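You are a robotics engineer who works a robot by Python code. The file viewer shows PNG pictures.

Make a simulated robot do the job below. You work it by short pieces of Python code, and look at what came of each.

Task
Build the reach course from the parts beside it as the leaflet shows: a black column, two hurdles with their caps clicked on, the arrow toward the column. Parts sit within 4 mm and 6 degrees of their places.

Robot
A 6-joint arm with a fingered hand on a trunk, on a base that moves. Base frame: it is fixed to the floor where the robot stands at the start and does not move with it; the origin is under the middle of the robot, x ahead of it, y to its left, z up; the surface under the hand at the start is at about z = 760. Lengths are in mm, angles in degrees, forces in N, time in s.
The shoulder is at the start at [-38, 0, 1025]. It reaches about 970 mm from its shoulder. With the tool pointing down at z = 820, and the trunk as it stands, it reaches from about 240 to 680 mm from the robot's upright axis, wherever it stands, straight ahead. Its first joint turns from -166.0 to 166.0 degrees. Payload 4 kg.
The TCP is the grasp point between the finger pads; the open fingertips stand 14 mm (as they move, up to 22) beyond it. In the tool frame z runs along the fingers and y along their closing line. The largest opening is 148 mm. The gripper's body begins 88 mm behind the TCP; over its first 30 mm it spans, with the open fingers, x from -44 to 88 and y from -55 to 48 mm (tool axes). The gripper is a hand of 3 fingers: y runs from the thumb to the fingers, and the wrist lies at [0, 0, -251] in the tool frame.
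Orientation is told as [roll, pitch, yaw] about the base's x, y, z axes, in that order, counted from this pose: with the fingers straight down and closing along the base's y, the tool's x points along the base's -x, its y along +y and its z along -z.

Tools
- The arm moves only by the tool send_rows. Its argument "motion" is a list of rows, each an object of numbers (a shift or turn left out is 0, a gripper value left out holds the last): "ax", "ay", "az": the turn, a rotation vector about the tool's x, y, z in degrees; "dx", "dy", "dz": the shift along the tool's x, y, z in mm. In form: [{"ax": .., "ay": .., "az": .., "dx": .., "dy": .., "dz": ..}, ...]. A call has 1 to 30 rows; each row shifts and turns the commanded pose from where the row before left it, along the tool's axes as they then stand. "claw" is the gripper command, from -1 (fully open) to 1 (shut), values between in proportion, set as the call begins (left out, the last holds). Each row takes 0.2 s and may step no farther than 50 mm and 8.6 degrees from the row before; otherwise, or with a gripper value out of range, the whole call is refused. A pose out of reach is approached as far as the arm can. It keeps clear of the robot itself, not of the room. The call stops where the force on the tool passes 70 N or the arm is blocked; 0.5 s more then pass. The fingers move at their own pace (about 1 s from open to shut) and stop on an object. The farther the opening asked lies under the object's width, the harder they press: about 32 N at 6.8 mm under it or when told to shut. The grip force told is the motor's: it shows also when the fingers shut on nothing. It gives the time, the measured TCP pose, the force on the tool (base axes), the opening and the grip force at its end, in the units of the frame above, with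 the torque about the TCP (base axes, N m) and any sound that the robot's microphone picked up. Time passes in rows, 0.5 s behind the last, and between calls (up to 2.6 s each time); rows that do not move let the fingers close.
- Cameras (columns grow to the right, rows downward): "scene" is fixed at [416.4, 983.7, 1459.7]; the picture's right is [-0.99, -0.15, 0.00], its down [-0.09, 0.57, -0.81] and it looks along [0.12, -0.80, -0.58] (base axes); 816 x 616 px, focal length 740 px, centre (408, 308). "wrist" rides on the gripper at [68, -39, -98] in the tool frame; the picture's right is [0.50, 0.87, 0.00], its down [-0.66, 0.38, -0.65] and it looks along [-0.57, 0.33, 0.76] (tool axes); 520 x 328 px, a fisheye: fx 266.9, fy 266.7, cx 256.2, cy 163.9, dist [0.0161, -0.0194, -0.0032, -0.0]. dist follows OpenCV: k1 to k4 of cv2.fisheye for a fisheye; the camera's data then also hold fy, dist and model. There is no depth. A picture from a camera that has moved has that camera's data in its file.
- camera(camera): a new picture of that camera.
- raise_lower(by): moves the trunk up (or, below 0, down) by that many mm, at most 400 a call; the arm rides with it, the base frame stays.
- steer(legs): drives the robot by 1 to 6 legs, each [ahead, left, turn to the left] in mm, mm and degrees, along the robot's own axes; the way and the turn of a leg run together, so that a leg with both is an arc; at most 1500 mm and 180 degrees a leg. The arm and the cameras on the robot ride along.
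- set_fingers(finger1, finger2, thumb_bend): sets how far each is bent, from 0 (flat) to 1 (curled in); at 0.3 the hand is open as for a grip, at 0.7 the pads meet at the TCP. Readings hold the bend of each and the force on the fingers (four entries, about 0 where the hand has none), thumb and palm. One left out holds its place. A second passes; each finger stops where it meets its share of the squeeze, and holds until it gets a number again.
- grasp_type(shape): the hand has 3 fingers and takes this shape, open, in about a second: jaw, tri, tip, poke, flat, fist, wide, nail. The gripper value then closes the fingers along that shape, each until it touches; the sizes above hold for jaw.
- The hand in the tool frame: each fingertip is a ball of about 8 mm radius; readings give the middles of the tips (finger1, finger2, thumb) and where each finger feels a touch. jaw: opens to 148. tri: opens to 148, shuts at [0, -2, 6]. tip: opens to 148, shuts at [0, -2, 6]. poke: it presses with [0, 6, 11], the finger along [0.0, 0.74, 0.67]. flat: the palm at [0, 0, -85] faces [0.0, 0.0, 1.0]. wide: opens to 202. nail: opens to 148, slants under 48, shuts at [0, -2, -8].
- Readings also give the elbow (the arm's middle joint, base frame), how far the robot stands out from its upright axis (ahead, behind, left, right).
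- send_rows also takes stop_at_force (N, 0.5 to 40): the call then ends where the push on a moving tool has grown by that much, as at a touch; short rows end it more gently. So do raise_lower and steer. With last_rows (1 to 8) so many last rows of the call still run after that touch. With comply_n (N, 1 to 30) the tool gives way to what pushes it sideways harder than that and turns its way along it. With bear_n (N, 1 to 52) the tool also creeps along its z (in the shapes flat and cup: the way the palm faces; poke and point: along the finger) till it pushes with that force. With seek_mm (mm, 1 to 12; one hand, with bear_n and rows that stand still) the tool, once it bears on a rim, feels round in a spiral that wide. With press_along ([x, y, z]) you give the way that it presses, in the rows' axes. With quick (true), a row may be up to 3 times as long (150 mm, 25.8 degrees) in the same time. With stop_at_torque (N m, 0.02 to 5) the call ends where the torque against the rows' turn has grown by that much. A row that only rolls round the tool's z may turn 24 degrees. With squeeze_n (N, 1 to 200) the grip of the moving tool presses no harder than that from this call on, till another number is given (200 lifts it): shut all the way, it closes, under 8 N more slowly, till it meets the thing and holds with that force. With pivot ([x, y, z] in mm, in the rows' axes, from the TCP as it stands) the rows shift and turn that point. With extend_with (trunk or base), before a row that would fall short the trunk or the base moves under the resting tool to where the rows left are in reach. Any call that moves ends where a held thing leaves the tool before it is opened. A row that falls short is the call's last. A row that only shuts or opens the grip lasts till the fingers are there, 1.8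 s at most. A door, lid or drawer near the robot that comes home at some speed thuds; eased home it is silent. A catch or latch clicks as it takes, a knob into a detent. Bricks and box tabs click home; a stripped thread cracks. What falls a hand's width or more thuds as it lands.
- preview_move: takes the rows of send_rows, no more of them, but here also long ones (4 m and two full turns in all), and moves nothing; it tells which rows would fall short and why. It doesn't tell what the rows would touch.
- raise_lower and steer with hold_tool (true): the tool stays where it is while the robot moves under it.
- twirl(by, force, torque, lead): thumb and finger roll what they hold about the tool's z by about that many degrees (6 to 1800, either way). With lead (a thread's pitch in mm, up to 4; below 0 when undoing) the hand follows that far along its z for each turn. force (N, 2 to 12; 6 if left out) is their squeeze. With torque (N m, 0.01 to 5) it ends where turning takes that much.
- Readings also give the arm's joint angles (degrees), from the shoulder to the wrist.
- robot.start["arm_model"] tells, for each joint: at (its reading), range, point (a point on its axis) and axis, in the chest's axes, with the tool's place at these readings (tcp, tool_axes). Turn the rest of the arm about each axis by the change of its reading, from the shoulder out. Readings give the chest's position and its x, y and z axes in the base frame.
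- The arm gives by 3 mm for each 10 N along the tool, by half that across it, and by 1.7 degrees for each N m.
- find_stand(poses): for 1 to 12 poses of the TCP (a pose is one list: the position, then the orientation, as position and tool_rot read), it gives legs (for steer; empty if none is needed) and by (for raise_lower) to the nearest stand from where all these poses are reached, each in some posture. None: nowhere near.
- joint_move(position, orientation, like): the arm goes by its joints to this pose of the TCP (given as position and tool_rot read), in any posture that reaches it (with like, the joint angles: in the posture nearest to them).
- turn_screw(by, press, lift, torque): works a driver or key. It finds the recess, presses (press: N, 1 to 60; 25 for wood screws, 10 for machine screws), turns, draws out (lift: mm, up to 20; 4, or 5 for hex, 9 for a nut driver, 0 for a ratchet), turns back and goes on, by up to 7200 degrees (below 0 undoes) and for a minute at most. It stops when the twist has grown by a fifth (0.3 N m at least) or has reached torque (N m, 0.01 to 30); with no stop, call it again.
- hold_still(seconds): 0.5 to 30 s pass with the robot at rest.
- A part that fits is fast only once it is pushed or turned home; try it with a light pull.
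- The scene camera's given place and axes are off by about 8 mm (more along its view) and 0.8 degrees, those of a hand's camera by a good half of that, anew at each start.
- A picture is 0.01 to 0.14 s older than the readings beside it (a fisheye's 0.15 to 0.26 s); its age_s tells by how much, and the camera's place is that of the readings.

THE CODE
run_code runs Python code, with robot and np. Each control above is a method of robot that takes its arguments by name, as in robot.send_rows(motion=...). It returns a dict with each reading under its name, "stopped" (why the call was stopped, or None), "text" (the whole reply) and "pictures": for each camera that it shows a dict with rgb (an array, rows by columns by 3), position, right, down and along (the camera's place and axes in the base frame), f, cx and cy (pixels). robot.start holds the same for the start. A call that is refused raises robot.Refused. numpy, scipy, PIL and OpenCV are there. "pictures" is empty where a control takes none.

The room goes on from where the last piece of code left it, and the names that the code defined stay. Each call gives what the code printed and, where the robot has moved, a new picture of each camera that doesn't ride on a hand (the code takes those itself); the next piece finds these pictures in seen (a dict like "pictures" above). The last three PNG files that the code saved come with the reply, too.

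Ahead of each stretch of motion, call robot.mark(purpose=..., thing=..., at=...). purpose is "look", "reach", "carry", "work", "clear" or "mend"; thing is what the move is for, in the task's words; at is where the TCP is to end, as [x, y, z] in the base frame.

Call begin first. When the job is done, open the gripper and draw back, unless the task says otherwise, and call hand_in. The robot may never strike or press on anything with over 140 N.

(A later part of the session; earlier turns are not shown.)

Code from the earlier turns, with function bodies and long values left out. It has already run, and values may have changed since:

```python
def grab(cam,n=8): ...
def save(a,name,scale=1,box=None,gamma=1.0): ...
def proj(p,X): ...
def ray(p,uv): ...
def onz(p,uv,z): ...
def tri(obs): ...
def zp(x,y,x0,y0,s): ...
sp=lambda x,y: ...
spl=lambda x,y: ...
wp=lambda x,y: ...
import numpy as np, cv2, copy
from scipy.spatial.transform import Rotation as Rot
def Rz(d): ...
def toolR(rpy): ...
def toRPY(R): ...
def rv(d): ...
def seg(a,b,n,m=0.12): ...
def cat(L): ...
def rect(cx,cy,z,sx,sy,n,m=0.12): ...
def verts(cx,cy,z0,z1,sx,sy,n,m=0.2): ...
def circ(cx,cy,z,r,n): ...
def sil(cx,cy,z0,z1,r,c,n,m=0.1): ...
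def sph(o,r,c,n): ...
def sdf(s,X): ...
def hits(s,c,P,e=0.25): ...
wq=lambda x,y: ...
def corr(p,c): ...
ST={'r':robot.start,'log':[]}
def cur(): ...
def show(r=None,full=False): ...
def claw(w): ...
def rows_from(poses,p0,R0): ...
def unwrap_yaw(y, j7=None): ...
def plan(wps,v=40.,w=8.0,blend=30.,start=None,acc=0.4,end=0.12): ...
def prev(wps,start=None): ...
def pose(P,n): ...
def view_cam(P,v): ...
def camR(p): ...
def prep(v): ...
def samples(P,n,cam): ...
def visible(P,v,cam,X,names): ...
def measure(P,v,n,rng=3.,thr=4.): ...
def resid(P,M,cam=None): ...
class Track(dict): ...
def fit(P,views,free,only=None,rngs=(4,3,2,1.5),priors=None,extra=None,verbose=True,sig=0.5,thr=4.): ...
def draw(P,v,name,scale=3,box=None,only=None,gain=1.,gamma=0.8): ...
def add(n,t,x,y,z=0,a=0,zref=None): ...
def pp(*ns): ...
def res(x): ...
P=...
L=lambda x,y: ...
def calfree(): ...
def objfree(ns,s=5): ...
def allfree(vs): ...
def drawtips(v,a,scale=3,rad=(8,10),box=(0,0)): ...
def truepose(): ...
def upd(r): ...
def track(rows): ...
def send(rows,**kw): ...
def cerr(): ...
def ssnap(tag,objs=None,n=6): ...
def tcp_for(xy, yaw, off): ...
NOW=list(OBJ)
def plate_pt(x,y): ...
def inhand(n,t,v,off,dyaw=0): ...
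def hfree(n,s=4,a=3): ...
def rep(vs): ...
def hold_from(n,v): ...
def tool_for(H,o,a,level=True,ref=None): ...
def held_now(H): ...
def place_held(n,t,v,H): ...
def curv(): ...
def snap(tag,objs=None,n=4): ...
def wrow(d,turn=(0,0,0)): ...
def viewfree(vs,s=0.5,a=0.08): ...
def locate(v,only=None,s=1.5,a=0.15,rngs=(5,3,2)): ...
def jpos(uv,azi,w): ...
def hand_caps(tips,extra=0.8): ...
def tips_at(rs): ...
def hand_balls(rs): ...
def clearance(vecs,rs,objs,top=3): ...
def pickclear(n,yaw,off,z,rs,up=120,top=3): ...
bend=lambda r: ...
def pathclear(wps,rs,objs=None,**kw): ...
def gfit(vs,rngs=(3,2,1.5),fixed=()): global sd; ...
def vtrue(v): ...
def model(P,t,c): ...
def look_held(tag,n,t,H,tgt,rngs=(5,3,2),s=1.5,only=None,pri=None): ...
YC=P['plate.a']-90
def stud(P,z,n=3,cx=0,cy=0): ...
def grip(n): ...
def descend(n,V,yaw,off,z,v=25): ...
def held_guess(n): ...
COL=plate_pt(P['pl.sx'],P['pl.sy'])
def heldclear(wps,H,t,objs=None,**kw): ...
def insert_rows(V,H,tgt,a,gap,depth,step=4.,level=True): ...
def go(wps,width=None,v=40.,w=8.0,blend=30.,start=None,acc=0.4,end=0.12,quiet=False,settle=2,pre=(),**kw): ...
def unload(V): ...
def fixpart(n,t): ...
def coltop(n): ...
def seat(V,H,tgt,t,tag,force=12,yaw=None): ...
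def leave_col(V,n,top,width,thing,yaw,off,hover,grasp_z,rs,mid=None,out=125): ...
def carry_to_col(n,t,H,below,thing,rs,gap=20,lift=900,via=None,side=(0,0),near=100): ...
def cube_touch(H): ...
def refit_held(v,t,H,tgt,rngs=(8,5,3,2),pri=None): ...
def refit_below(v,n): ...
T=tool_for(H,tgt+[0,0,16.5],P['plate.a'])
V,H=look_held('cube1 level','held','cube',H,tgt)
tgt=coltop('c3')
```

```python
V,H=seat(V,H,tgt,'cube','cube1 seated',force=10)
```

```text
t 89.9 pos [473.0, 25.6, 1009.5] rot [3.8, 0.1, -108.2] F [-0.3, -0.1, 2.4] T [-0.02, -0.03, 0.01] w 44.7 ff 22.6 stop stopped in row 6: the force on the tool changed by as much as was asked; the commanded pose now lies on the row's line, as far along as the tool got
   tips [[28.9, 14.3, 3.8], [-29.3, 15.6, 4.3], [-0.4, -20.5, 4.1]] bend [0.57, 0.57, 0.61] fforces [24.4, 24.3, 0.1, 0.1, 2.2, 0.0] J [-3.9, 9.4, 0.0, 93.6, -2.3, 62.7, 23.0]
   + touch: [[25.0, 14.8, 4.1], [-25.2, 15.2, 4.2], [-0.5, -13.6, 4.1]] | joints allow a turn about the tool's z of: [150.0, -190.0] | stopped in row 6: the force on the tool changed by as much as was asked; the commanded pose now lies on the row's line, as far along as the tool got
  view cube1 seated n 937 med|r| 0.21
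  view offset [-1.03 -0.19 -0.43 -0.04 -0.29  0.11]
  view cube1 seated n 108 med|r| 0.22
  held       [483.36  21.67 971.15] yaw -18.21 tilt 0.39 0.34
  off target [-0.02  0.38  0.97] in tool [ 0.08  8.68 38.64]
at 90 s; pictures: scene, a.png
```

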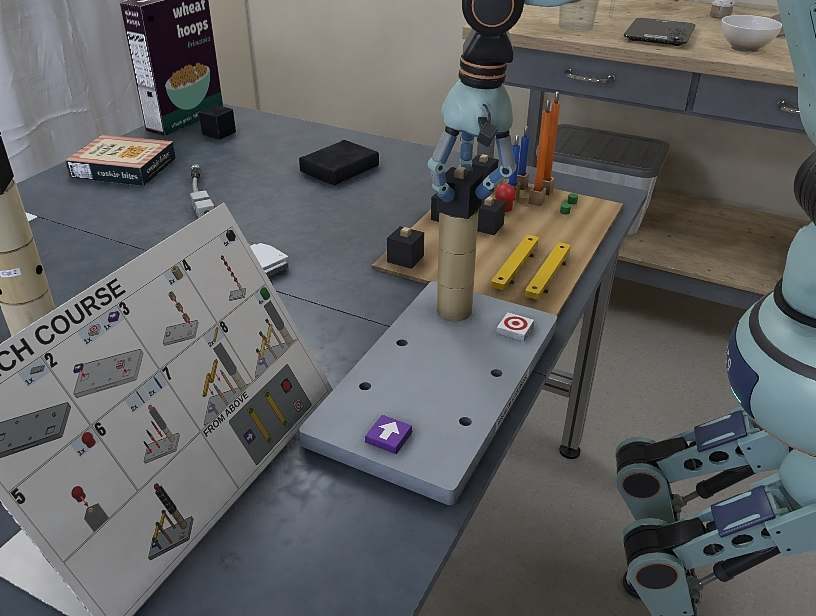

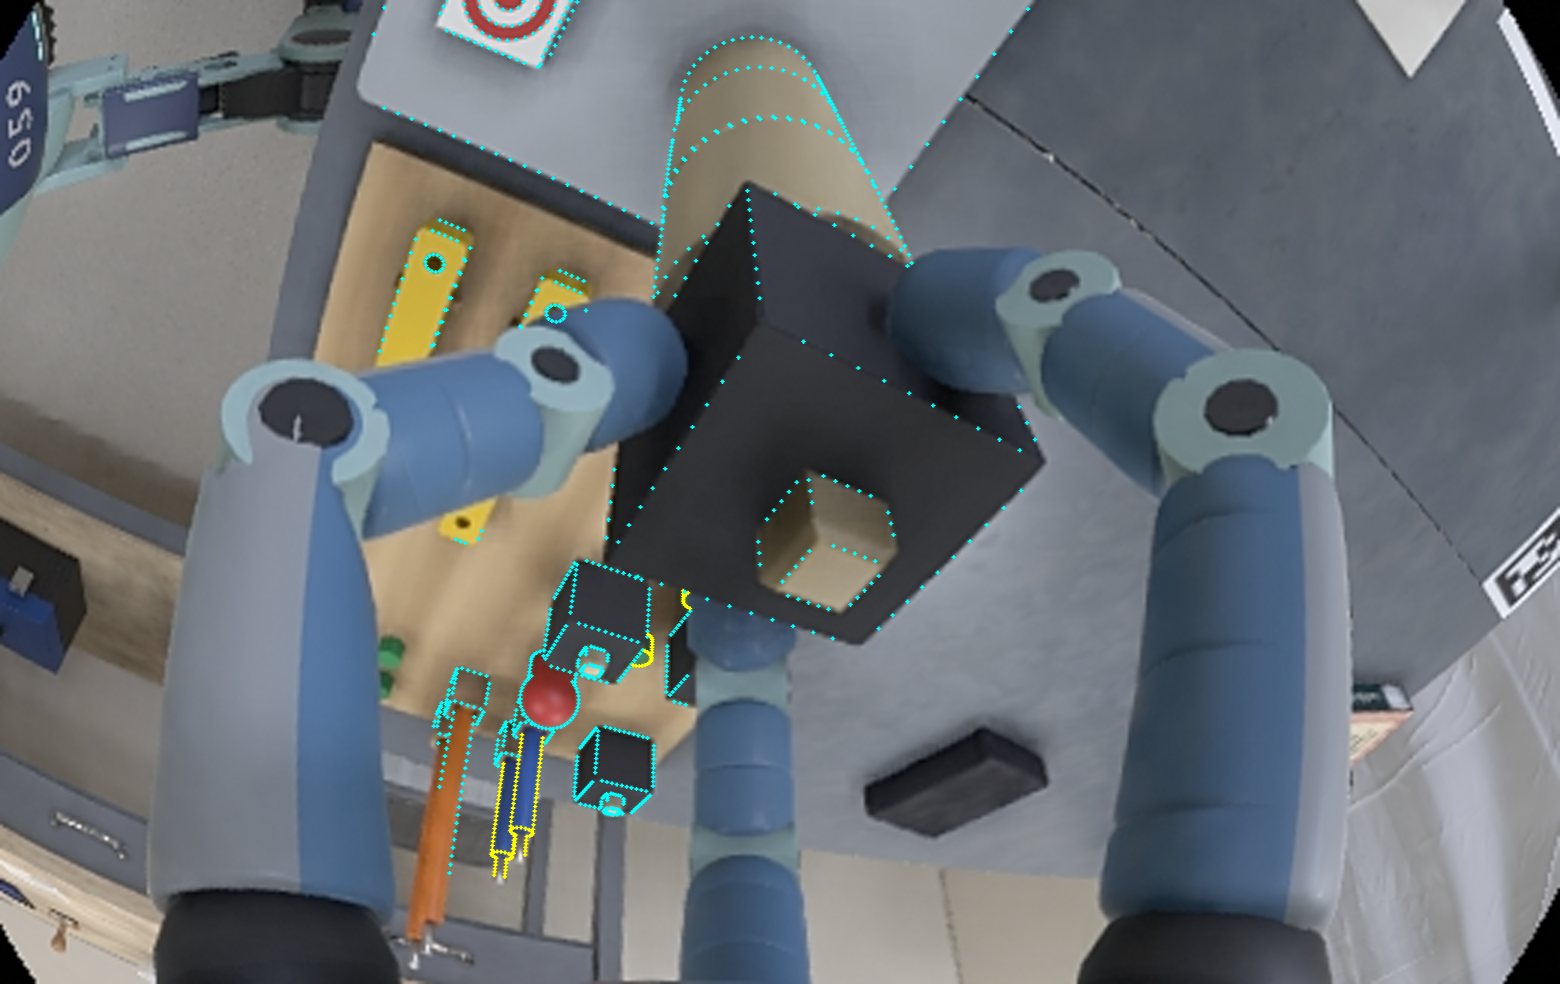

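```python
def release_top(n,t,width,thing,V):
    robot.mark(purpose='clear',thing=thing,at=list(map(float,curv()[:3])))
    r=send([{}],claw=claw(width)); show(r)
    fixpart(n,t); V=snap(n+' released'); locate(V)
    fit(P,[V],hfree(n,1.5,1.5),only=[n],rngs=(4,3,2)); pp(n); draw(P,V,'b.png',2)
    assert abs(P[n+'.rx'])<1.6 and abs(P[n+'.ry'])<1.6
    # keep the top's place, stand it upright
    top=coltop(n); P[n+'.rx']=0;P[n+'.ry']=0; P[n+'.x'],P[n+'.y']=top[:2]; P[n+'.z']=top[2]-P[t+'.h']; print('   top',top,'off axis',top[:2]-COL[:2])
    return V
V=release_top('c4','cube',75,'first black cube',V)
V=leave_col(V,'cubeFL','c4',None,'second black cube',YC,(0,9),848,812,45.5)
```

```text
t 91.2 pos [473.0, 24.9, 1007.0] rot [3.3, -0.2, -108.2] F [0.4, -0.1, 0.0] T [0.0, -0.01, 0.0] w 75.0 ff 0.1 stop None
   tips [[39.7, 23.2, 6.1], [-40.0, 23.3, 6.1], [-0.1, -45.6, 6.6]] bend [0.5, 0.5, 0.5] fforces [0.0, 0.1, 0.0, 0.1, 0.0, 0.1] J [-3.9, 9.6, 0.0, 93.2, -2.4, 63.2, 23.0]
   + mean force: [0.19, 0.22, 1.13] | joints allow a turn about the tool's z of: [150.0, -190.0]
  view c4 released n 1207 med|r| 0.19
  view offset [-1.84 -0.47  0.93  0.04 -0.29  0.11]
  view c4 released n 121 med|r| 0.23
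  c4         [483.38  21.7  971.05] yaw -18.10 tilt 0.35 0.29
   top [ 483.53   21.34 1020.45] off axis [-0.15  0.27]
[(4.6, 'f1', 'c4'), (17.3, 'f1', 'cubeFL'), (32.3, 'f1', 'c3')]
t 94.7 pos [580.0, -153.7, 847.5] rot [-0.3, 0.1, -108.6] F [0.5, -0.2, -0.2] T [-0.01, -0.02, 0.03] w 75.0 ff 0.1 stop None
   tips [[39.7, 22.3, 5.9], [-40.0, 23.3, 6.1], [-0.1, -45.6, 6.6]] bend [0.5, 0.5, 0.5] fforces [0.1, 0.1, 0.0, 0.0, 0.0, 0.0] J [14.6, 40.9, 0.0, 66.9, 3.2, 62.0, 2.8]
   + mean force: [0.07, -0.2, 0.37] | joints allow a turn about the tool's z of: [170.0, -170.0]
   est [ 580.34 -153.92  847.09   -0.31    0.14 -108.65] err [ 0.7  -0.73 -0.91 -0.31  0.14 -0.25] rows 14
  view above cubeFL n 549 med|r| 0.16
  view offset [-0.13  0.16  0.84 -0.   -0.06  0.05]
  view above cubeFL n 114 med|r| 0.24
  cubeFL     [ 588.15 -155.97  769.63] yaw -18.67 tilt 0.00 0.00
at 95 s; pictures: scene, b.png, a.png
```

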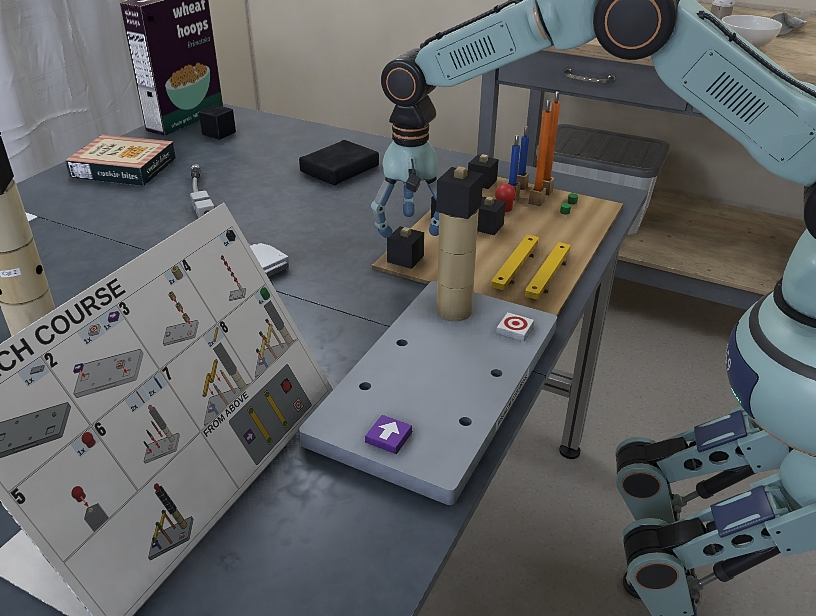

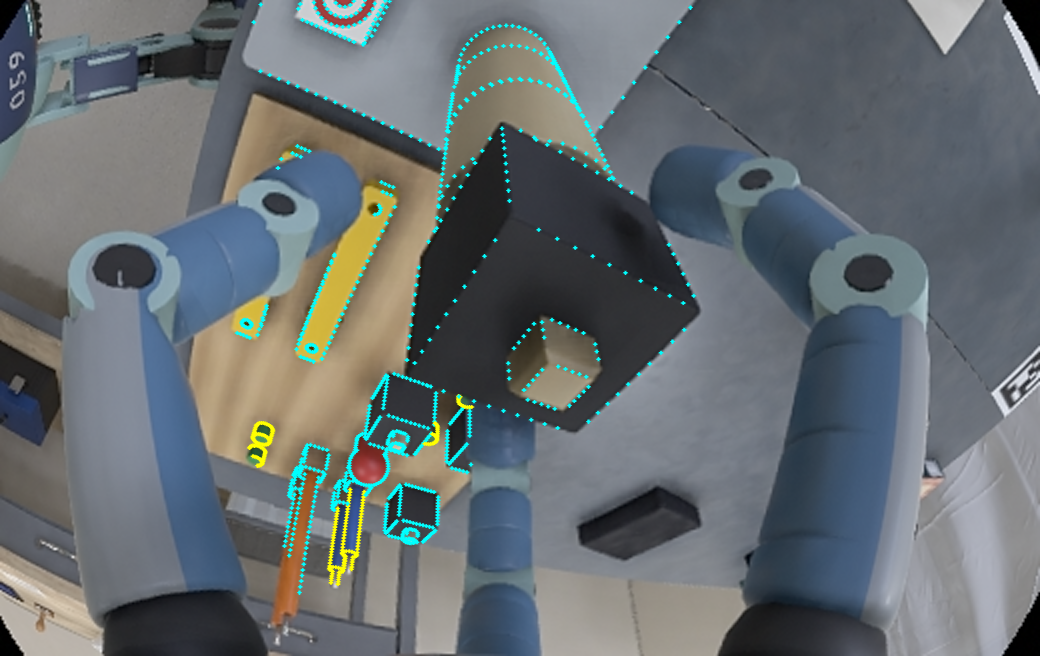

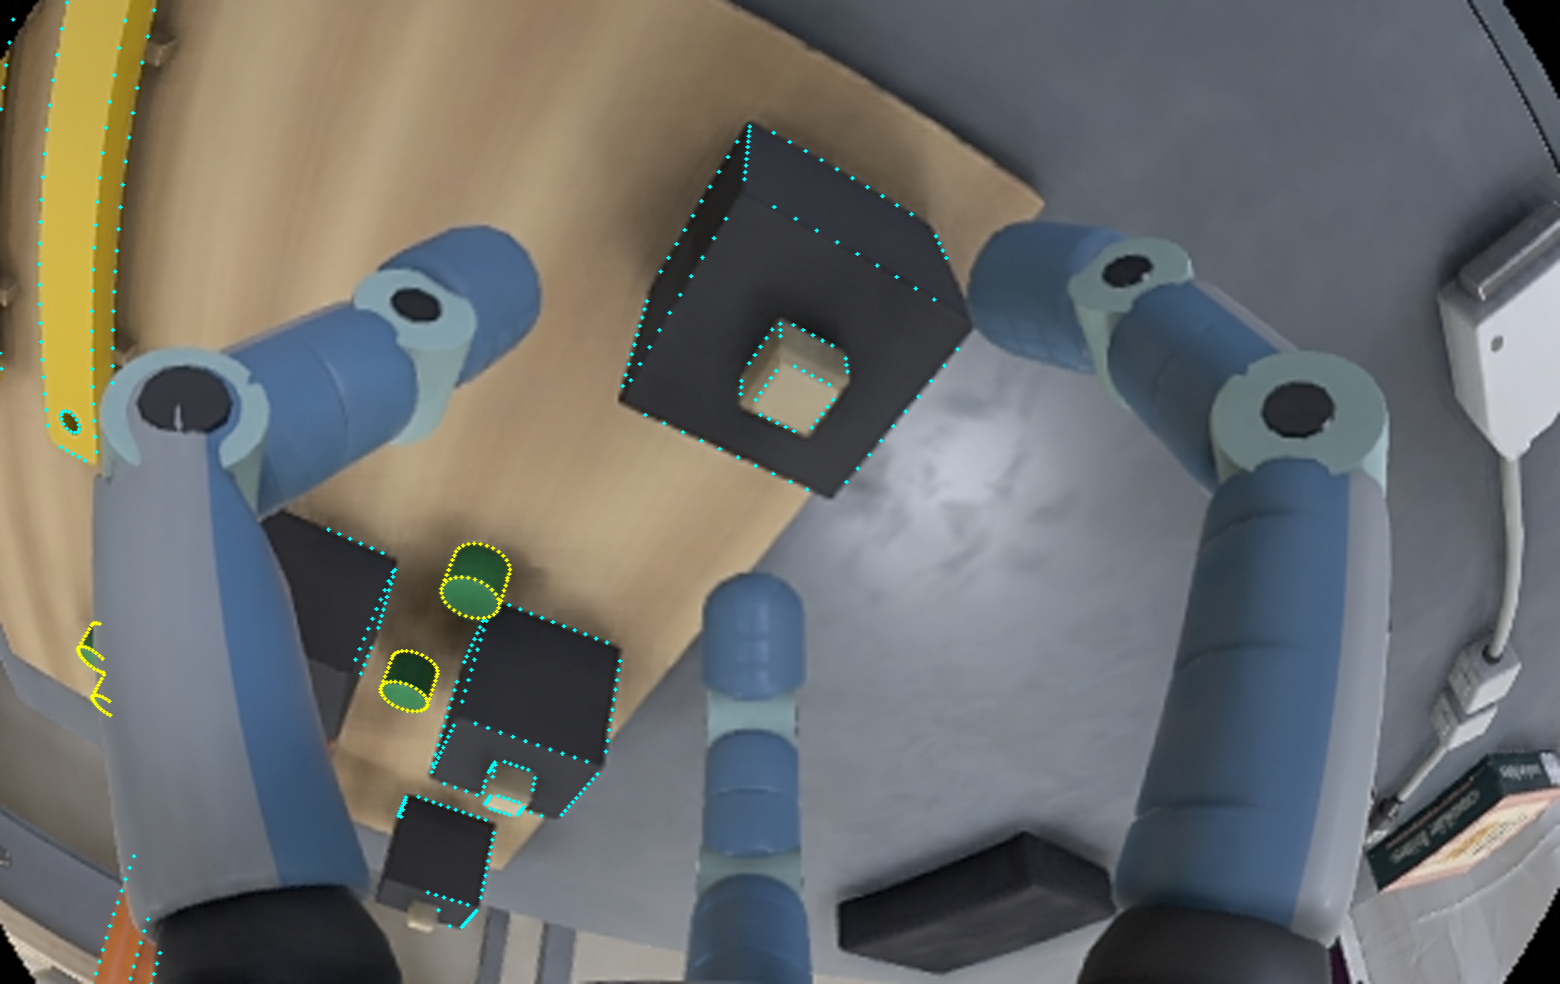

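```python
def carry_to_col(n,t,H,below,thing,rs,gap=20,lift=900,via=None,side=(0,0),near=100,over=22,**kw):
    tgt=coltop(below); c=curv(); a=P['plate.a']; T=tool_for(H,tgt+[0,0,gap],a,level=True)
    top=T[2]+over; d=T[:2]-c[:2]; L=np.linalg.norm(d); u=d/L
    if L<260: wps=[[c[0],c[1],c[2]+30,c[5]],[c[0]+side[0],c[1]+side[1],top,*T[3:]]]; bl=[15,60]
    else: wps=[[c[0],c[1],lift,c[5]]]+(via or [])+[[*(T[:2]-u*(near+70)),top,*T[3:]]]; bl=[35]+[40]*len(via or [])+[70]
    wps+=[[T[0],T[1],top,*T[3:]],T]; bl+=[16]
    hc=pathclear(wps,rs,blend=bl); oc=heldclear(wps,H,t,blend=bl); print(hc,oc)
    assert oc[0][0]>5 and hc[0][0]>3
    rows,_=plan(wps,blend=bl); pv=robot.preview_move(motion=rows[:30])['text']; print(pv.split('\n')[0]); assert pv.startswith('every row') or kw
    robot.mark(purpose='carry',thing=thing,at=[T[0],T[1],T[2]-gap])
    r=go(wps,blend=bl,**kw)
    V,H=look_held(n+' over','held',t,H,tgt,rngs=(7,5,3,2),s=2,pri=hfree('held',3,3)); V['skip']=()
    draw(P,V,'a.png',3,gamma=0.6); return V,H,tgt,a
def pick_cube(n,V,yaw=None,off=9):
    descend(n,V,YC if yaw is None else yaw,(0,off),812); H=held_guess(n)
    r=grip(22); NOW.remove(n); H=cube_touch(H); H=(H[0]+[0,-0.7,-1.5],H[1])
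    V,H=look_held(n+' gripped','held','cube',H,pose(P,n)[0],rngs=(8,5,3,2),pri=hfree('held',3,3)); return H
H=pick_cube('cubeFL',V)
V,H,tgt,a=carry_to_col('cubeFL','cube',H,'c4','second black cube',(35,35,22))
```

```text
t 95.8 pos [577.5, -153.9, 812.3] rot [0.0, -0.3, -108.2] F [-0.6, 0.0, 0.3] T [0.0, -0.01, -0.01] w 75.0 ff 0.2 stop None
   tips [[39.7, 22.3, 5.9], [-40.0, 23.3, 6.1], [-0.1, -45.6, 6.6]] bend [0.5, 0.5, 0.5] fforces [0.1, 0.0, 0.1, 0.0, 0.0, 0.1] J [14.2, 43.1, 0.0, 69.0, 2.7, 57.5, 2.7]
   + joints allow a turn about the tool's z of: [170.0, -170.0]
   est [ 577.9  -153.26  812.     -0.02   -0.33 -108.2 ] err [-1.71 -0.13 -0.   -0.02 -0.33  0.19] rows 4
t 98.3 pos [577.6, -153.8, 812.5] rot [0.0, -0.3, -108.2] F [0.1, 1.2, 0.4] T [0.01, -0.01, 0.02] w 39.4 ff 22.0 stop None
   tips [[29.9, 15.0, 4.6], [-28.9, 14.8, 4.9], [0.4, -15.4, 4.1]] bend [0.56, 0.57, 0.64] fforces [17.9, 17.8, 0.0, 0.0, 15.3, 0.1] J [14.2, 43.1, 0.0, 69.0, 2.7, 57.5, 2.7]
   + mean force: [-0.09, 0.04, 0.22] | touch: [[25.0, 15.3, 4.9], [-24.8, 15.2, 5.4], [-0.3, -10.8, 4.3]] | joints allow a turn about the tool's z of: [170.0, -170.0]
  view cubeFL gripped n 322 med|r| 0.12
  view offset [ 0.23  0.06 -0.26  0.06 -0.01  0.07]
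  view cubeFL gripped n 109 med|r| 0.21
  held       [ 590.13 -156.29  771.16] yaw -18.41 tilt 0.36 3.33
  off target [ 1.98 -0.33  1.53] in tool [ 0.91 12.31 40.83]
[(38.8, 'f1', 'c4'), (66.1, 'cam', 'c3'), (69.9, 'cam', 'c2')] [(10.3, 'c4'), (58.4, 'c3'), (107.3, 'cap4')]
every row is in reach
t 102.1 pos [472.3, 26.0, 1081.9] rot [3.5, -0.8, -108.2] F [0.9, 0.3, -0.9] T [0.04, 0.02, -0.01] w 38.7 ff 22.1 stop None
   tips [[30.4, 17.3, 5.6], [-28.7, 16.1, 5.0], [-0.2, -14.7, 4.5]] bend [0.56, 0.57, 0.64] fforces [22.6, 22.7, 0.1, 0.1, 8.5, 0.1] J [-4.5, 7.2, 0.0, 84.4, -2.9, 74.7, 23.4]
   + mean force: [0.27, 0.07, -0.84] | touch: [[23.9, 17.2, 4.8], [-26.0, 17.0, 4.9], [0.0, -9.6, 4.7]] | joints allow a turn about the tool's z of: [150.0, -190.0]
   est [ 472.3    26.17 1082.02    3.5    -0.76 -108.24] err [ 2.84  0.71  1.51  0.19 -0.12 -0.12] rows 15
  view cubeFL over n 950 med|r| 0.21
  view offset [-2.03  0.    0.28  0.14 -0.24  0.08]
  view cubeFL over n 103 med|r| 0.18
  held       [ 485.53   21.57 1042.41] yaw -19.12 tilt 0.15 0.03
  off target [ 2.    0.24 21.96] in tool [ 0.78 13.34 40.82]
at 102 s; pictures: scene, a.png
```

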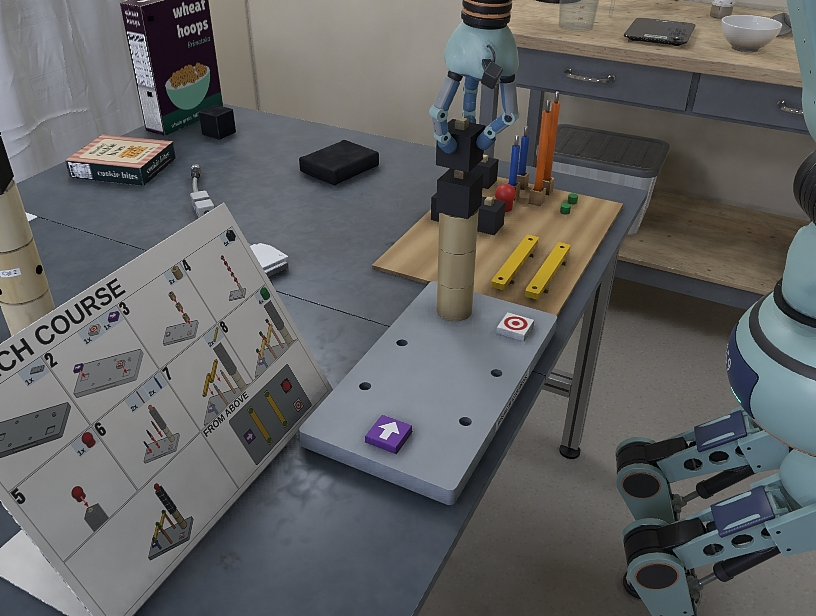

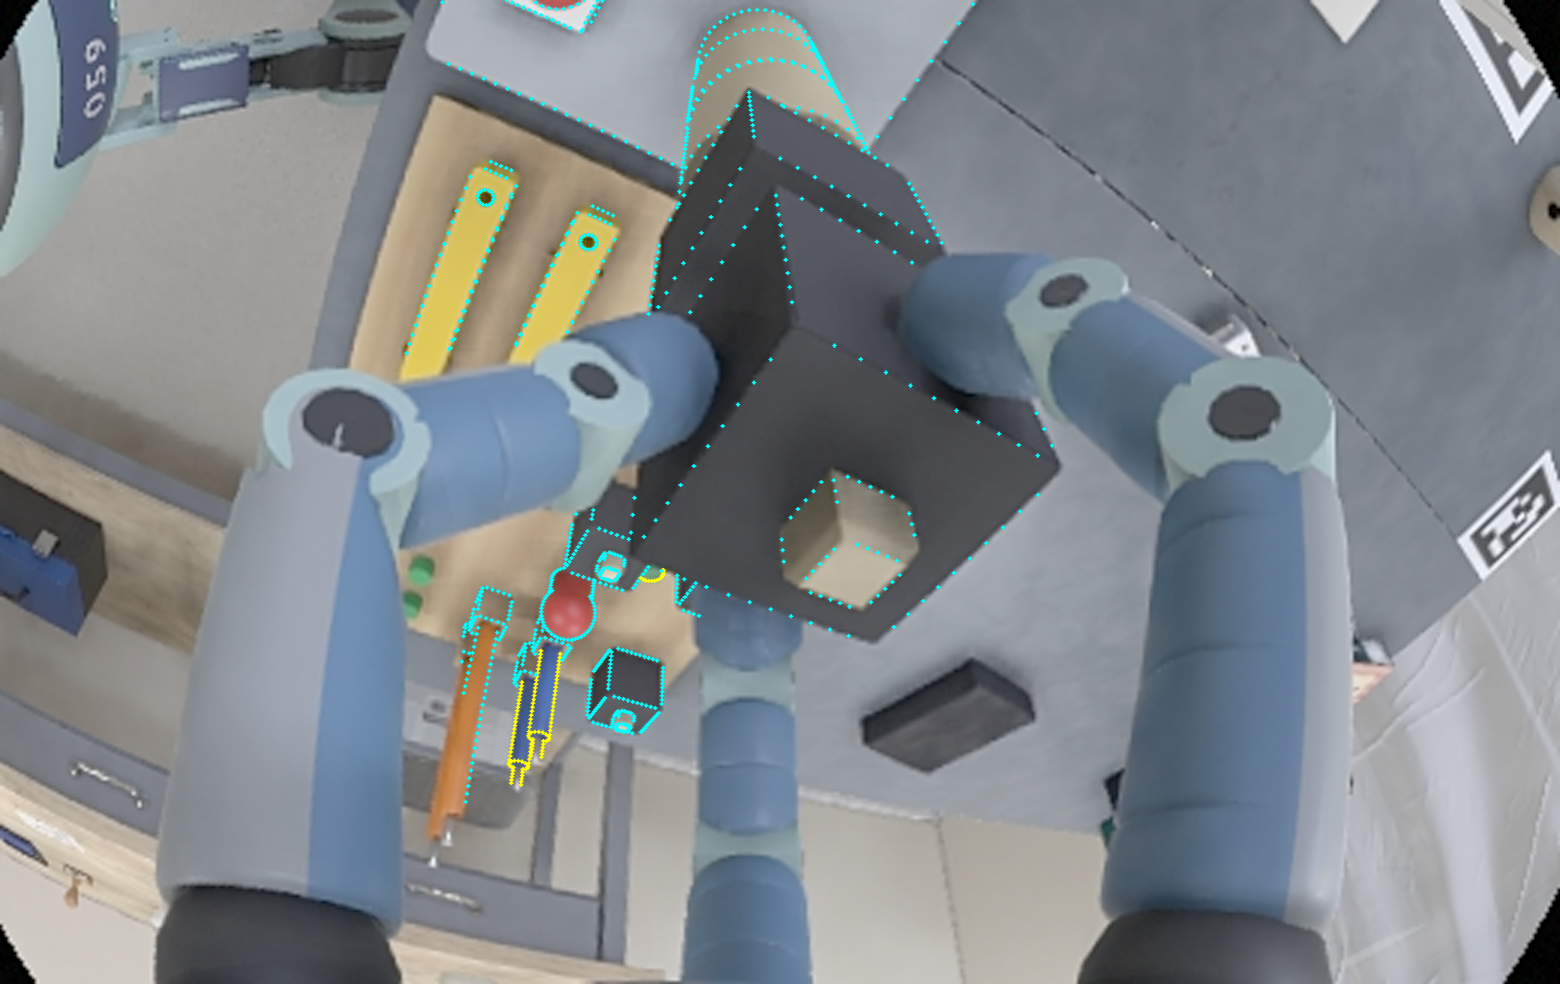

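```python
def align(V,H,below,t,tag,gap=15.5,tol=1.0,tries=2):
    for i in range(tries+1):
        refit_below(V,below); tgt=coltop(below); e=pose(P,'held')[0]-tgt; print('  offset',e)
        if np.hypot(*e[:2])<tol or i==tries: break
        g=min(e[2]-1,max(gap,e[2]-4)) if i else min(gap+1.5,e[2]-1); g=max(g,14.2)
        r=go([tool_for(H,tgt+[0,0,g],P['plate.a'])],v=6,w=2,acc=1,end=1,start=vtrue(V),quiet=True)
        V,H=look_held(tag+' al%d'%i,'held',t,H,tgt); V['skip']=()
    assert np.hypot(*e[:2])<1.4
    return V,H,tgt
V,H,tgt=align(V,H,'c4','cube','cube2')
V,H=seat(V,H,tgt,'cube','cube2 seated',force=10)
```

```text
c4 moved [-0.01  0.11  0.  ]
  offset [ 2.02  0.12 21.96]
  view cube2 al0 n 978 med|r| 0.20
  view offset [-1.22 -0.33  0.41  0.01 -0.24  0.13]
  view cube2 al0 n 102 med|r| 0.20
  held       [ 483.83   21.35 1037.31] yaw -18.61 tilt 0.04 -0.49
  off target [ 0.31 -0.1  16.86] in tool [ 0.74 13.55 40.9 ]
   c4 moved [-0.03  0.11  0.  ]
  offset [ 0.34 -0.21 16.86]
t 104.8 pos [469.2, 25.3, 1061.5] rot [3.3, -0.8, -107.2] F [-0.3, -0.3, 2.6] T [0.0, 0.0, 0.02] w 38.7 ff 22.3 stop stopped in row 6: the force on the tool changed by as much as was asked; the commanded pose now lies on the row's line, as far along as the tool got
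   tips [[30.4, 17.3, 5.6], [-28.7, 16.1, 5.0], [-0.2, -14.7, 4.5]] bend [0.56, 0.57, 0.65] fforces [24.0, 24.3, 0.0, 0.1, 6.4, 0.0] J [-4.4, 7.3, 0.0, 87.8, -2.9, 71.4, 22.3]
   + touch: [[25.3, 16.9, 4.5], [-25.3, 15.6, 5.6], [0.7, -8.6, 3.8]] | joints allow a turn about the tool's z of: [150.0, -190.0] | stopped in row 6: the force on the tool changed by as much as was asked; the commanded pose now lies on the row's line, as far along as the tool got
  view cube2 seated n 991 med|r| 0.20
  view offset [-0.63  0.28 -1.17 -0.04 -0.08  0.04]
  view cube2 seated n 95 med|r| 0.21
  held       [ 483.77   21.09 1020.52] yaw -18.04 tilt 0.23 0.20
  off target [ 0.29 -0.47  0.07] in tool [ 0.85 13.66 40.69]
at 105 s; pictures: scene, a.png
```

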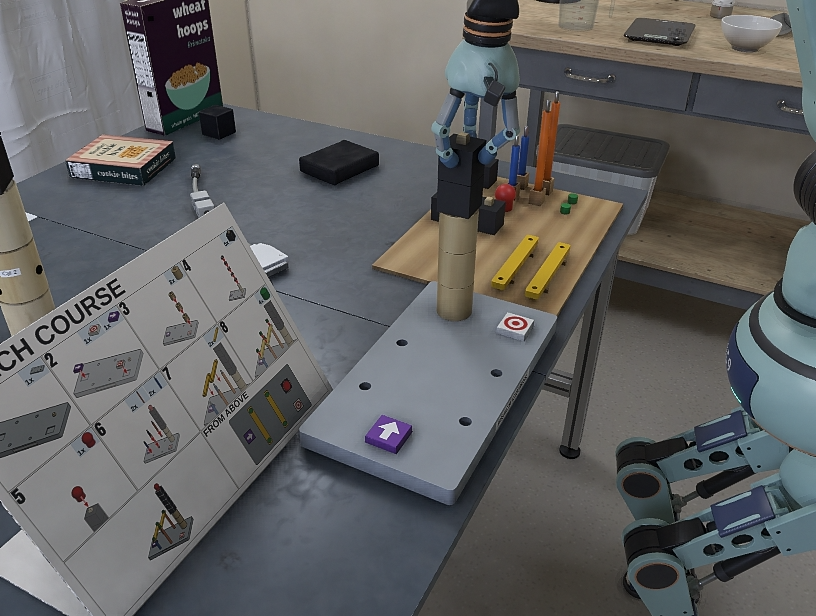

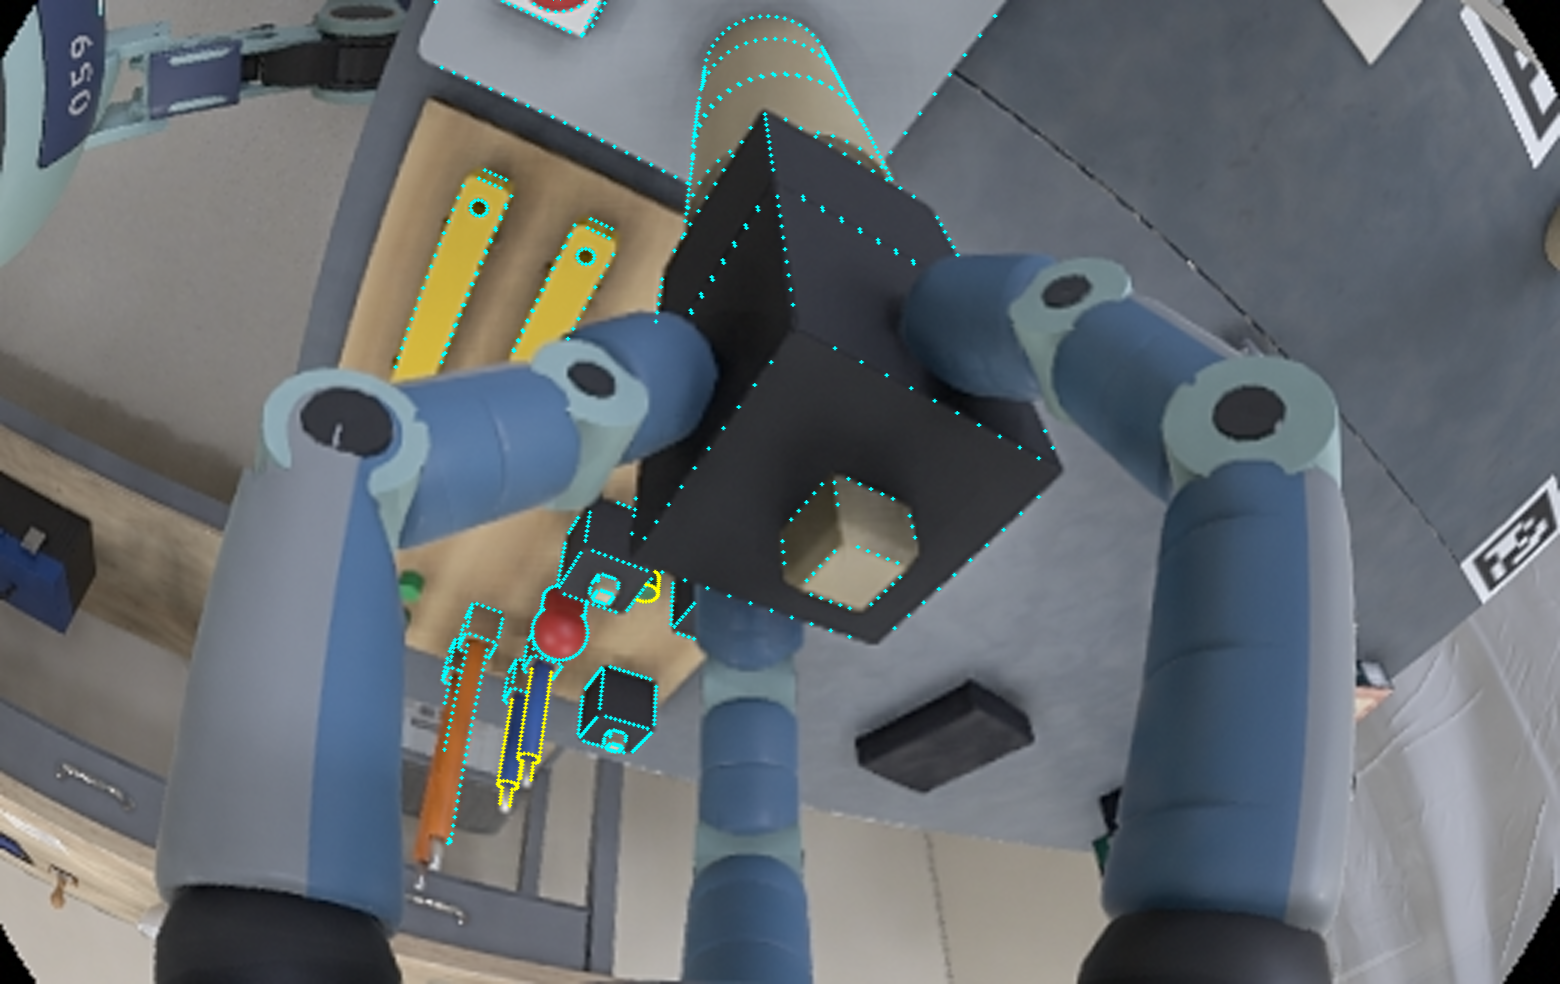

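```python
V=release_top('c5','cube',75,'second black cube',V)
for yaw in(YC,YC+90):
    for off in(2,4,6,9): print(round(yaw),off,pickclear('cubeFar',yaw,(0,off),812,45.5))
xy=tcp_for(pose(P,'cubeFar')[0],YC,(0,3)); prev([[470,25,1125,YC],[490,-140,1125,YC],[500,-400,960,YC],[*xy,918,YC],[*xy,812,YC]])
```

```text
t 106.1 pos [467.7, 25.2, 1059.2] rot [3.2, -0.8, -107.2] F [-0.1, 0.2, -0.8] T [0.02, -0.01, 0.0] w 75.2 ff 0.0 stop None
   tips [[39.9, 22.9, 6.3], [-40.1, 23.1, 5.2], [0.7, -45.4, 5.3]] bend [0.49, 0.5, 0.5] fforces [0.1, 0.0, 0.1, 0.0, 0.0, 0.0] J [-4.4, 7.4, 0.0, 87.9, -2.9, 71.3, 22.3]
   + mean force: [0.2, 0.22, 1.08] | joints allow a turn about the tool's z of: [150.0, -190.0]
  view c5 released n 1286 med|r| 0.23
  view offset [-0.58  0.59  0.13 -0.07 -0.17  0.09]
  view c5 released n 108 med|r| 0.21
  c5         [ 483.69   21.3  1020.54] yaw -17.96 tilt 0.30 0.31
   top [ 483.86   20.96 1069.94] off axis [ 0.19 -0.11]
-108 2 [(5.1, 'th', 'bl2'), (11.8, 'th', 'hbl2'), (18.6, 'th', 'bl1')]
-108 4 [(4.0, 'th', 'bl2'), (10.1, 'th', 'hbl2'), (17.9, 'th', 'bl1')]
-108 6 [(3.0, 'th', 'bl2'), (8.4, 'th', 'hbl2'), (17.3, 'th', 'bl1')]
-108 9 [(1.8, 'th', 'bl2'), (5.9, 'th', 'hbl2'), (16.3, 'th', 'hbl1')]
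-18 2 [(5.5, 'cam', 'bl2'), (7.2, 'f1', 'bl1'), (17.3, 'f1', 'hbl1')]
-18 4 [(7.1, 'cam', 'bl2'), (7.7, 'f1', 'bl1'), (17.3, 'f1', 'hbl1')]
-18 6 [(8.3, 'f1', 'bl1'), (8.8, 'cam', 'bl2'), (17.4, 'f1', 'hbl1')]
-18 9 [(9.4, 'f1', 'bl1'), (11.4, 'cam', 'bl2'), (17.9, 'f1', 'hbl1')]
every row is in reach
fingertips at the last pose, as now bent (base frame): [[505.0, -465.0, 806.0], [480.0, -541.0, 806.0], [428.0, -481.0, 806.0]]
at 106 s; pictures: scene, b.png
```

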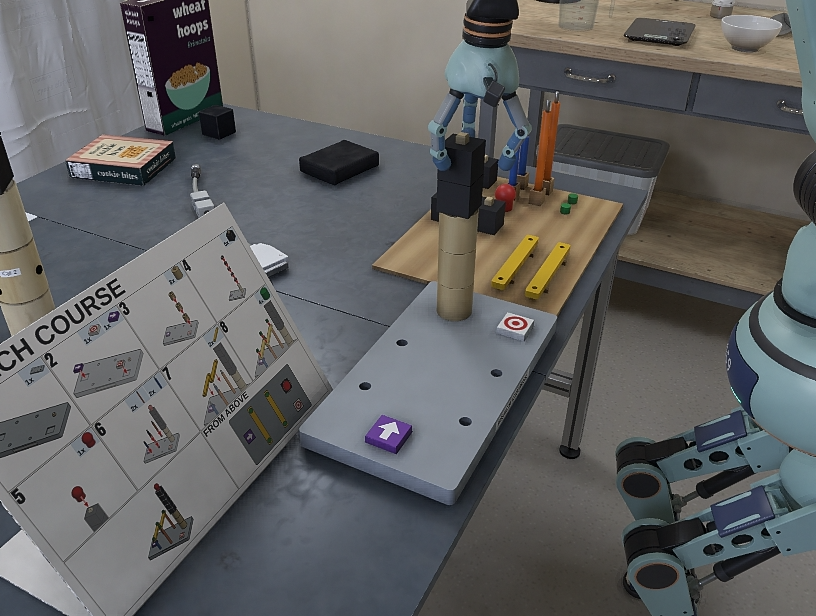

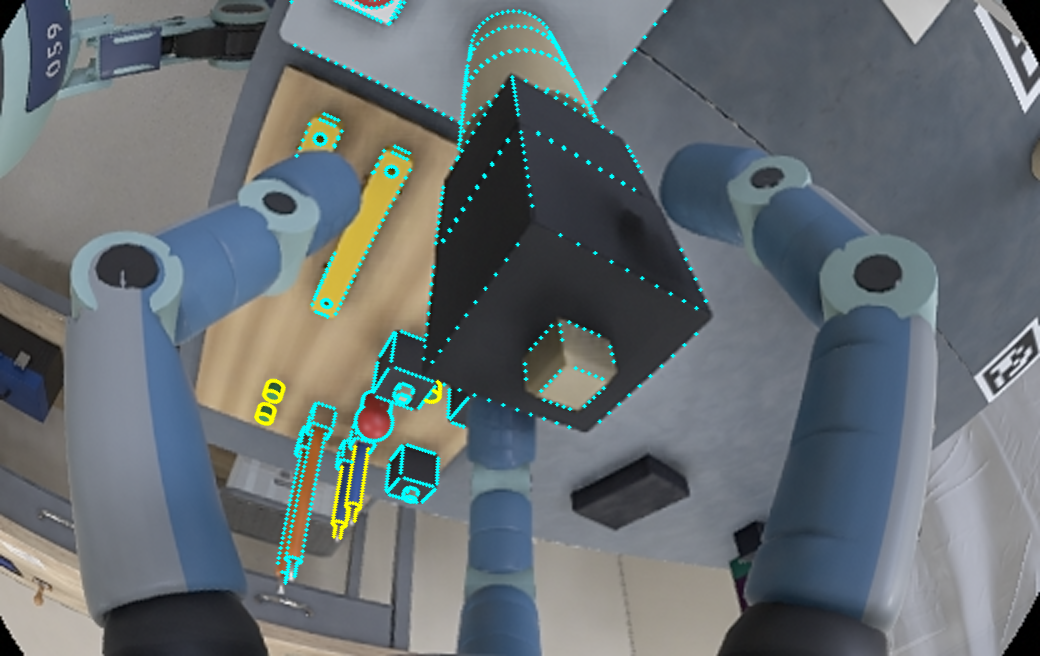

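```python
V=leave_col(V,'cubeFar','c5',72,'third black cube',YC,(0,2),848,812,44,mid=[[492,-400,965,YC]])
```

```text
[(3.0, 'f1', 'c5'), (8.6, 'th', 'bl2'), (16.6, 'f2', 'cubeFar')]
t 110.9 pos [471.8, -495.7, 847.4] rot [-0.6, 0.1, -108.6] F [0.1, 0.4, -0.6] T [-0.01, -0.01, -0.02] w 72.2 ff 0.1 stop None
   tips [[37.4, 21.6, 6.1], [-38.3, 21.8, 5.8], [-0.2, -44.1, 5.7]] bend [0.51, 0.51, 0.51] fforces [0.0, 0.1, 0.0, 0.1, 0.0, 0.1] J [45.5, 63.3, 0.0, 27.4, 7.5, 82.3, -27.5]
   + mean force: [0.02, -0.24, -0.02] | joints allow a turn about the tool's z of: [200.0, -140.0]
   est [ 471.78 -496.15  847.42   -0.61    0.06 -108.62] err [-1.02  0.42 -0.58 -0.61  0.06 -0.23] rows 20
  view above cubeFar n 256 med|r| 0.26
  view offset [-1.16  0.11 -0.18 -0.1  -0.16  0.05]
  view above cubeFar n 125 med|r| 0.24
  cubeFar    [ 474.66 -497.2   769.63] yaw -18.63 tilt 0.00 0.00
at 111 s; pictures: scene, a.png
```

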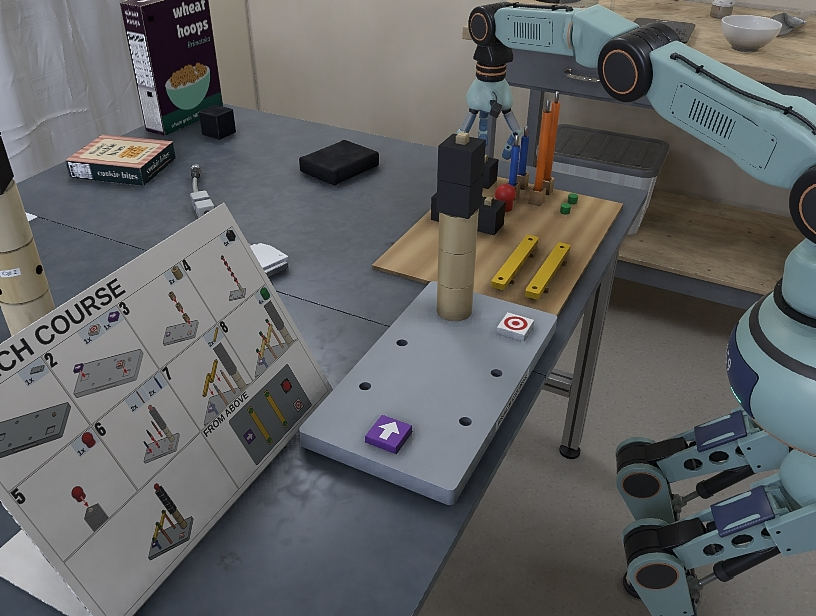

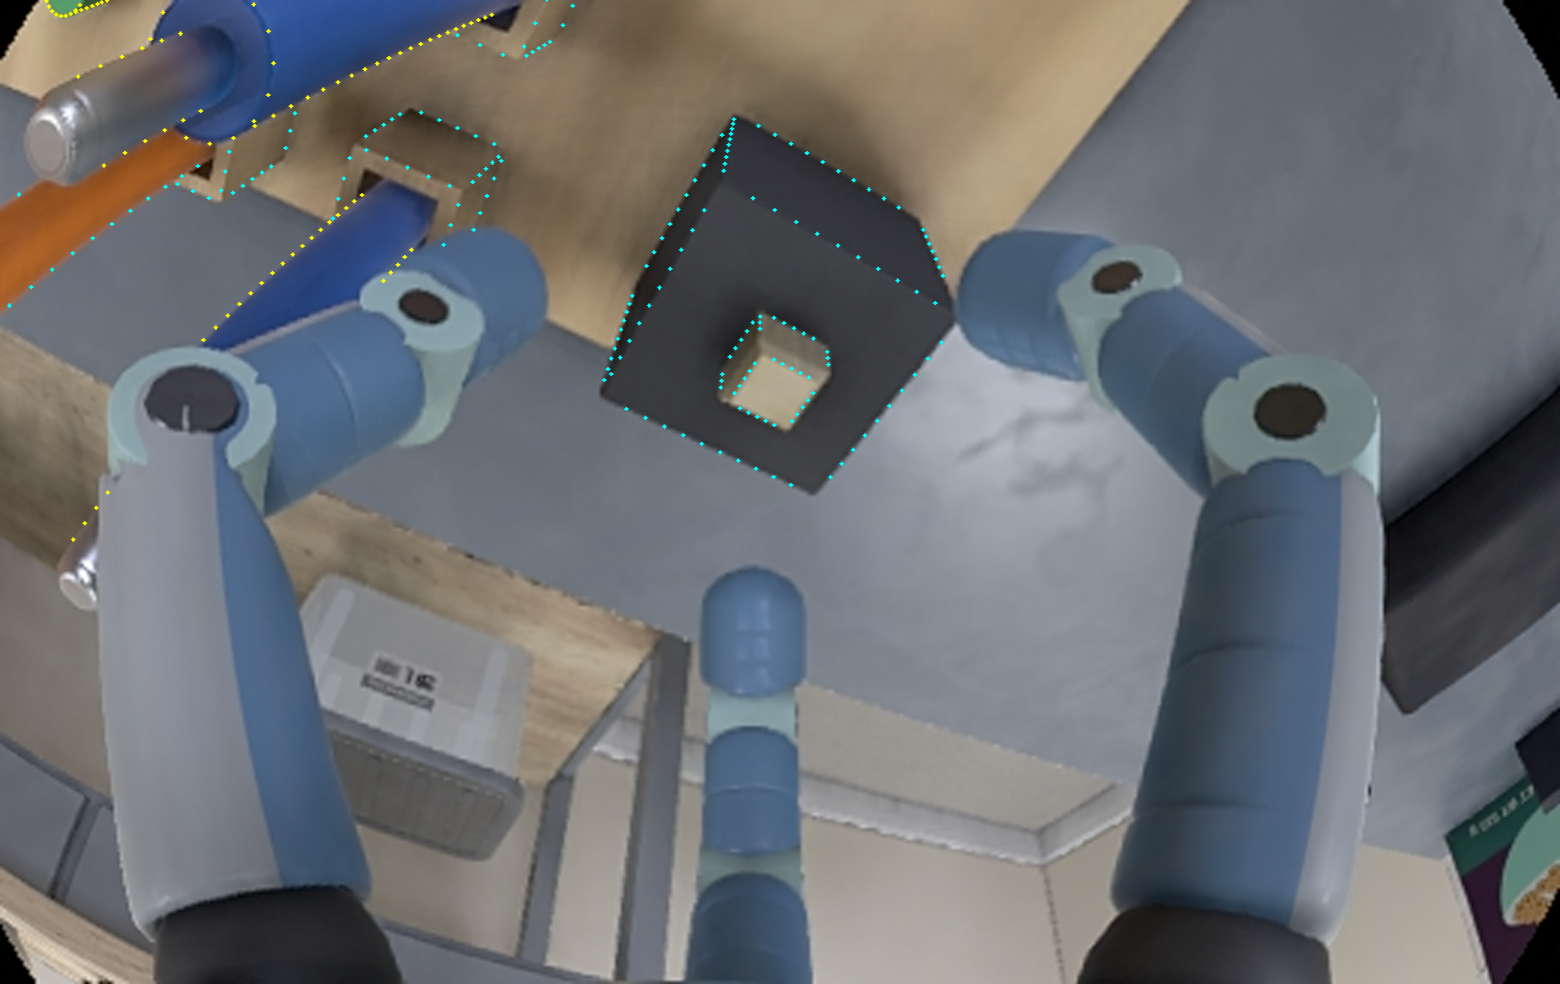

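```python
Vfar=V
H=pick_cube('cubeFar',V,off=2)
V,H,tgt,a=carry_to_col('cubeFar','cube',H,'c5','third black cube',(35,35,22),lift=905,via=[[492,-400,975,YC]])
```

```text
t 112.0 pos [473.4, -497.1, 811.5] rot [0.0, -0.1, -108.6] F [0.7, -0.2, 0.3] T [0.0, -0.03, 0.01] w 72.2 ff 0.0 stop None
   tips [[37.4, 21.6, 6.1], [-38.3, 21.8, 5.8], [-0.2, -44.1, 5.7]] bend [0.51, 0.51, 0.51] fforces [0.0, 0.1, 0.0, 0.0, 0.0, 0.0] J [45.0, 64.1, 0.0, 31.7, 7.7, 76.6, -27.7]
   + joints allow a turn about the tool's z of: [200.0, -140.0]
   est [ 473.4  -497.    811.55   -0.02   -0.06 -108.61] err [ 0.63 -0.43 -0.45 -0.02 -0.06 -0.22] rows 4
t 113.5 pos [473.5, -497.3, 811.6] rot [0.0, -0.2, -108.6] F [-0.1, -0.4, -0.6] T [0.02, -0.02, 0.0] w 47.0 ff 22.1 stop None
   tips [[30.0, 14.1, 5.3], [-30.3, 14.4, 5.6], [-0.4, -21.7, 2.8]] bend [0.57, 0.57, 0.6] fforces [15.1, 15.4, 0.1, 0.1, 12.8, 0.0] J [45.0, 64.0, 0.0, 31.7, 7.7, 76.6, -27.7]
   + mean force: [0.16, -0.26, -0.08] | touch: [[24.4, 14.6, 4.9], [-25.4, 14.5, 4.8], [0.0, -16.9, 5.3]] | joints allow a turn about the tool's z of: [200.0, -140.0]
  view cubeFar gripped n 123 med|r| 0.25
  view offset [-1.16  0.49 -0.33 -0.13 -0.05 -0.12]
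  view cubeFar gripped n 103 med|r| 0.21
  held       [ 476.94 -498.14  769.41] yaw -18.84 tilt 0.30 0.72
  off target [ 2.28 -0.94 -0.22] in tool [ 0.28  4.78 41.9 ]
[(13.8, 'th', 'bl2'), (24.8, 'th', 'bl1'), (35.8, 'th', 'hbl2')] [(10.3, 'c5'), (45.9, 'hbl2'), (46.4, 'hbl1')]
every row is in reach
t 118.6 pos [475.3, 23.2, 1133.1] rot [1.0, -0.5, -108.1] F [0.7, 1.1, -1.1] T [0.0, 0.02, 0.01] w 44.8 ff 22.4 stop None
   tips [[29.7, 15.1, 5.1], [-30.9, 14.6, 5.3], [0.3, -21.1, 3.5]] bend [0.57, 0.57, 0.61] fforces [22.8, 23.0, 0.1, 0.1, 5.9, 0.1] J [-3.5, 9.2, 0.0, 73.0, -1.5, 86.3, 21.7]
   + mean force: [0.13, -0.18, -0.43] | touch: [[24.2, 14.5, 4.7], [-24.8, 15.1, 4.6], [-0.2, -15.1, 3.8]] | joints allow a turn about the tool's z of: [150.0, -190.0]
   est [ 475.77   23.28 1133.28    1.03   -0.51 -108.13] err [-3.03  0.52  1.5   0.22  0.03  0.15] rows 21
  view cubeFar over n 867 med|r| 0.22
  view offset [-1.38  0.28  0.03  0.02 -0.15  0.06]
  view cubeFar over n 53 med|r| 0.28
  held       [ 479.34   22.   1092.78] yaw -18.42 tilt -0.06 0.62
  off target [-4.52  1.03 22.84] in tool [ 0.36  4.37 40.62]
at 119 s; pictures: scene, a.png
```

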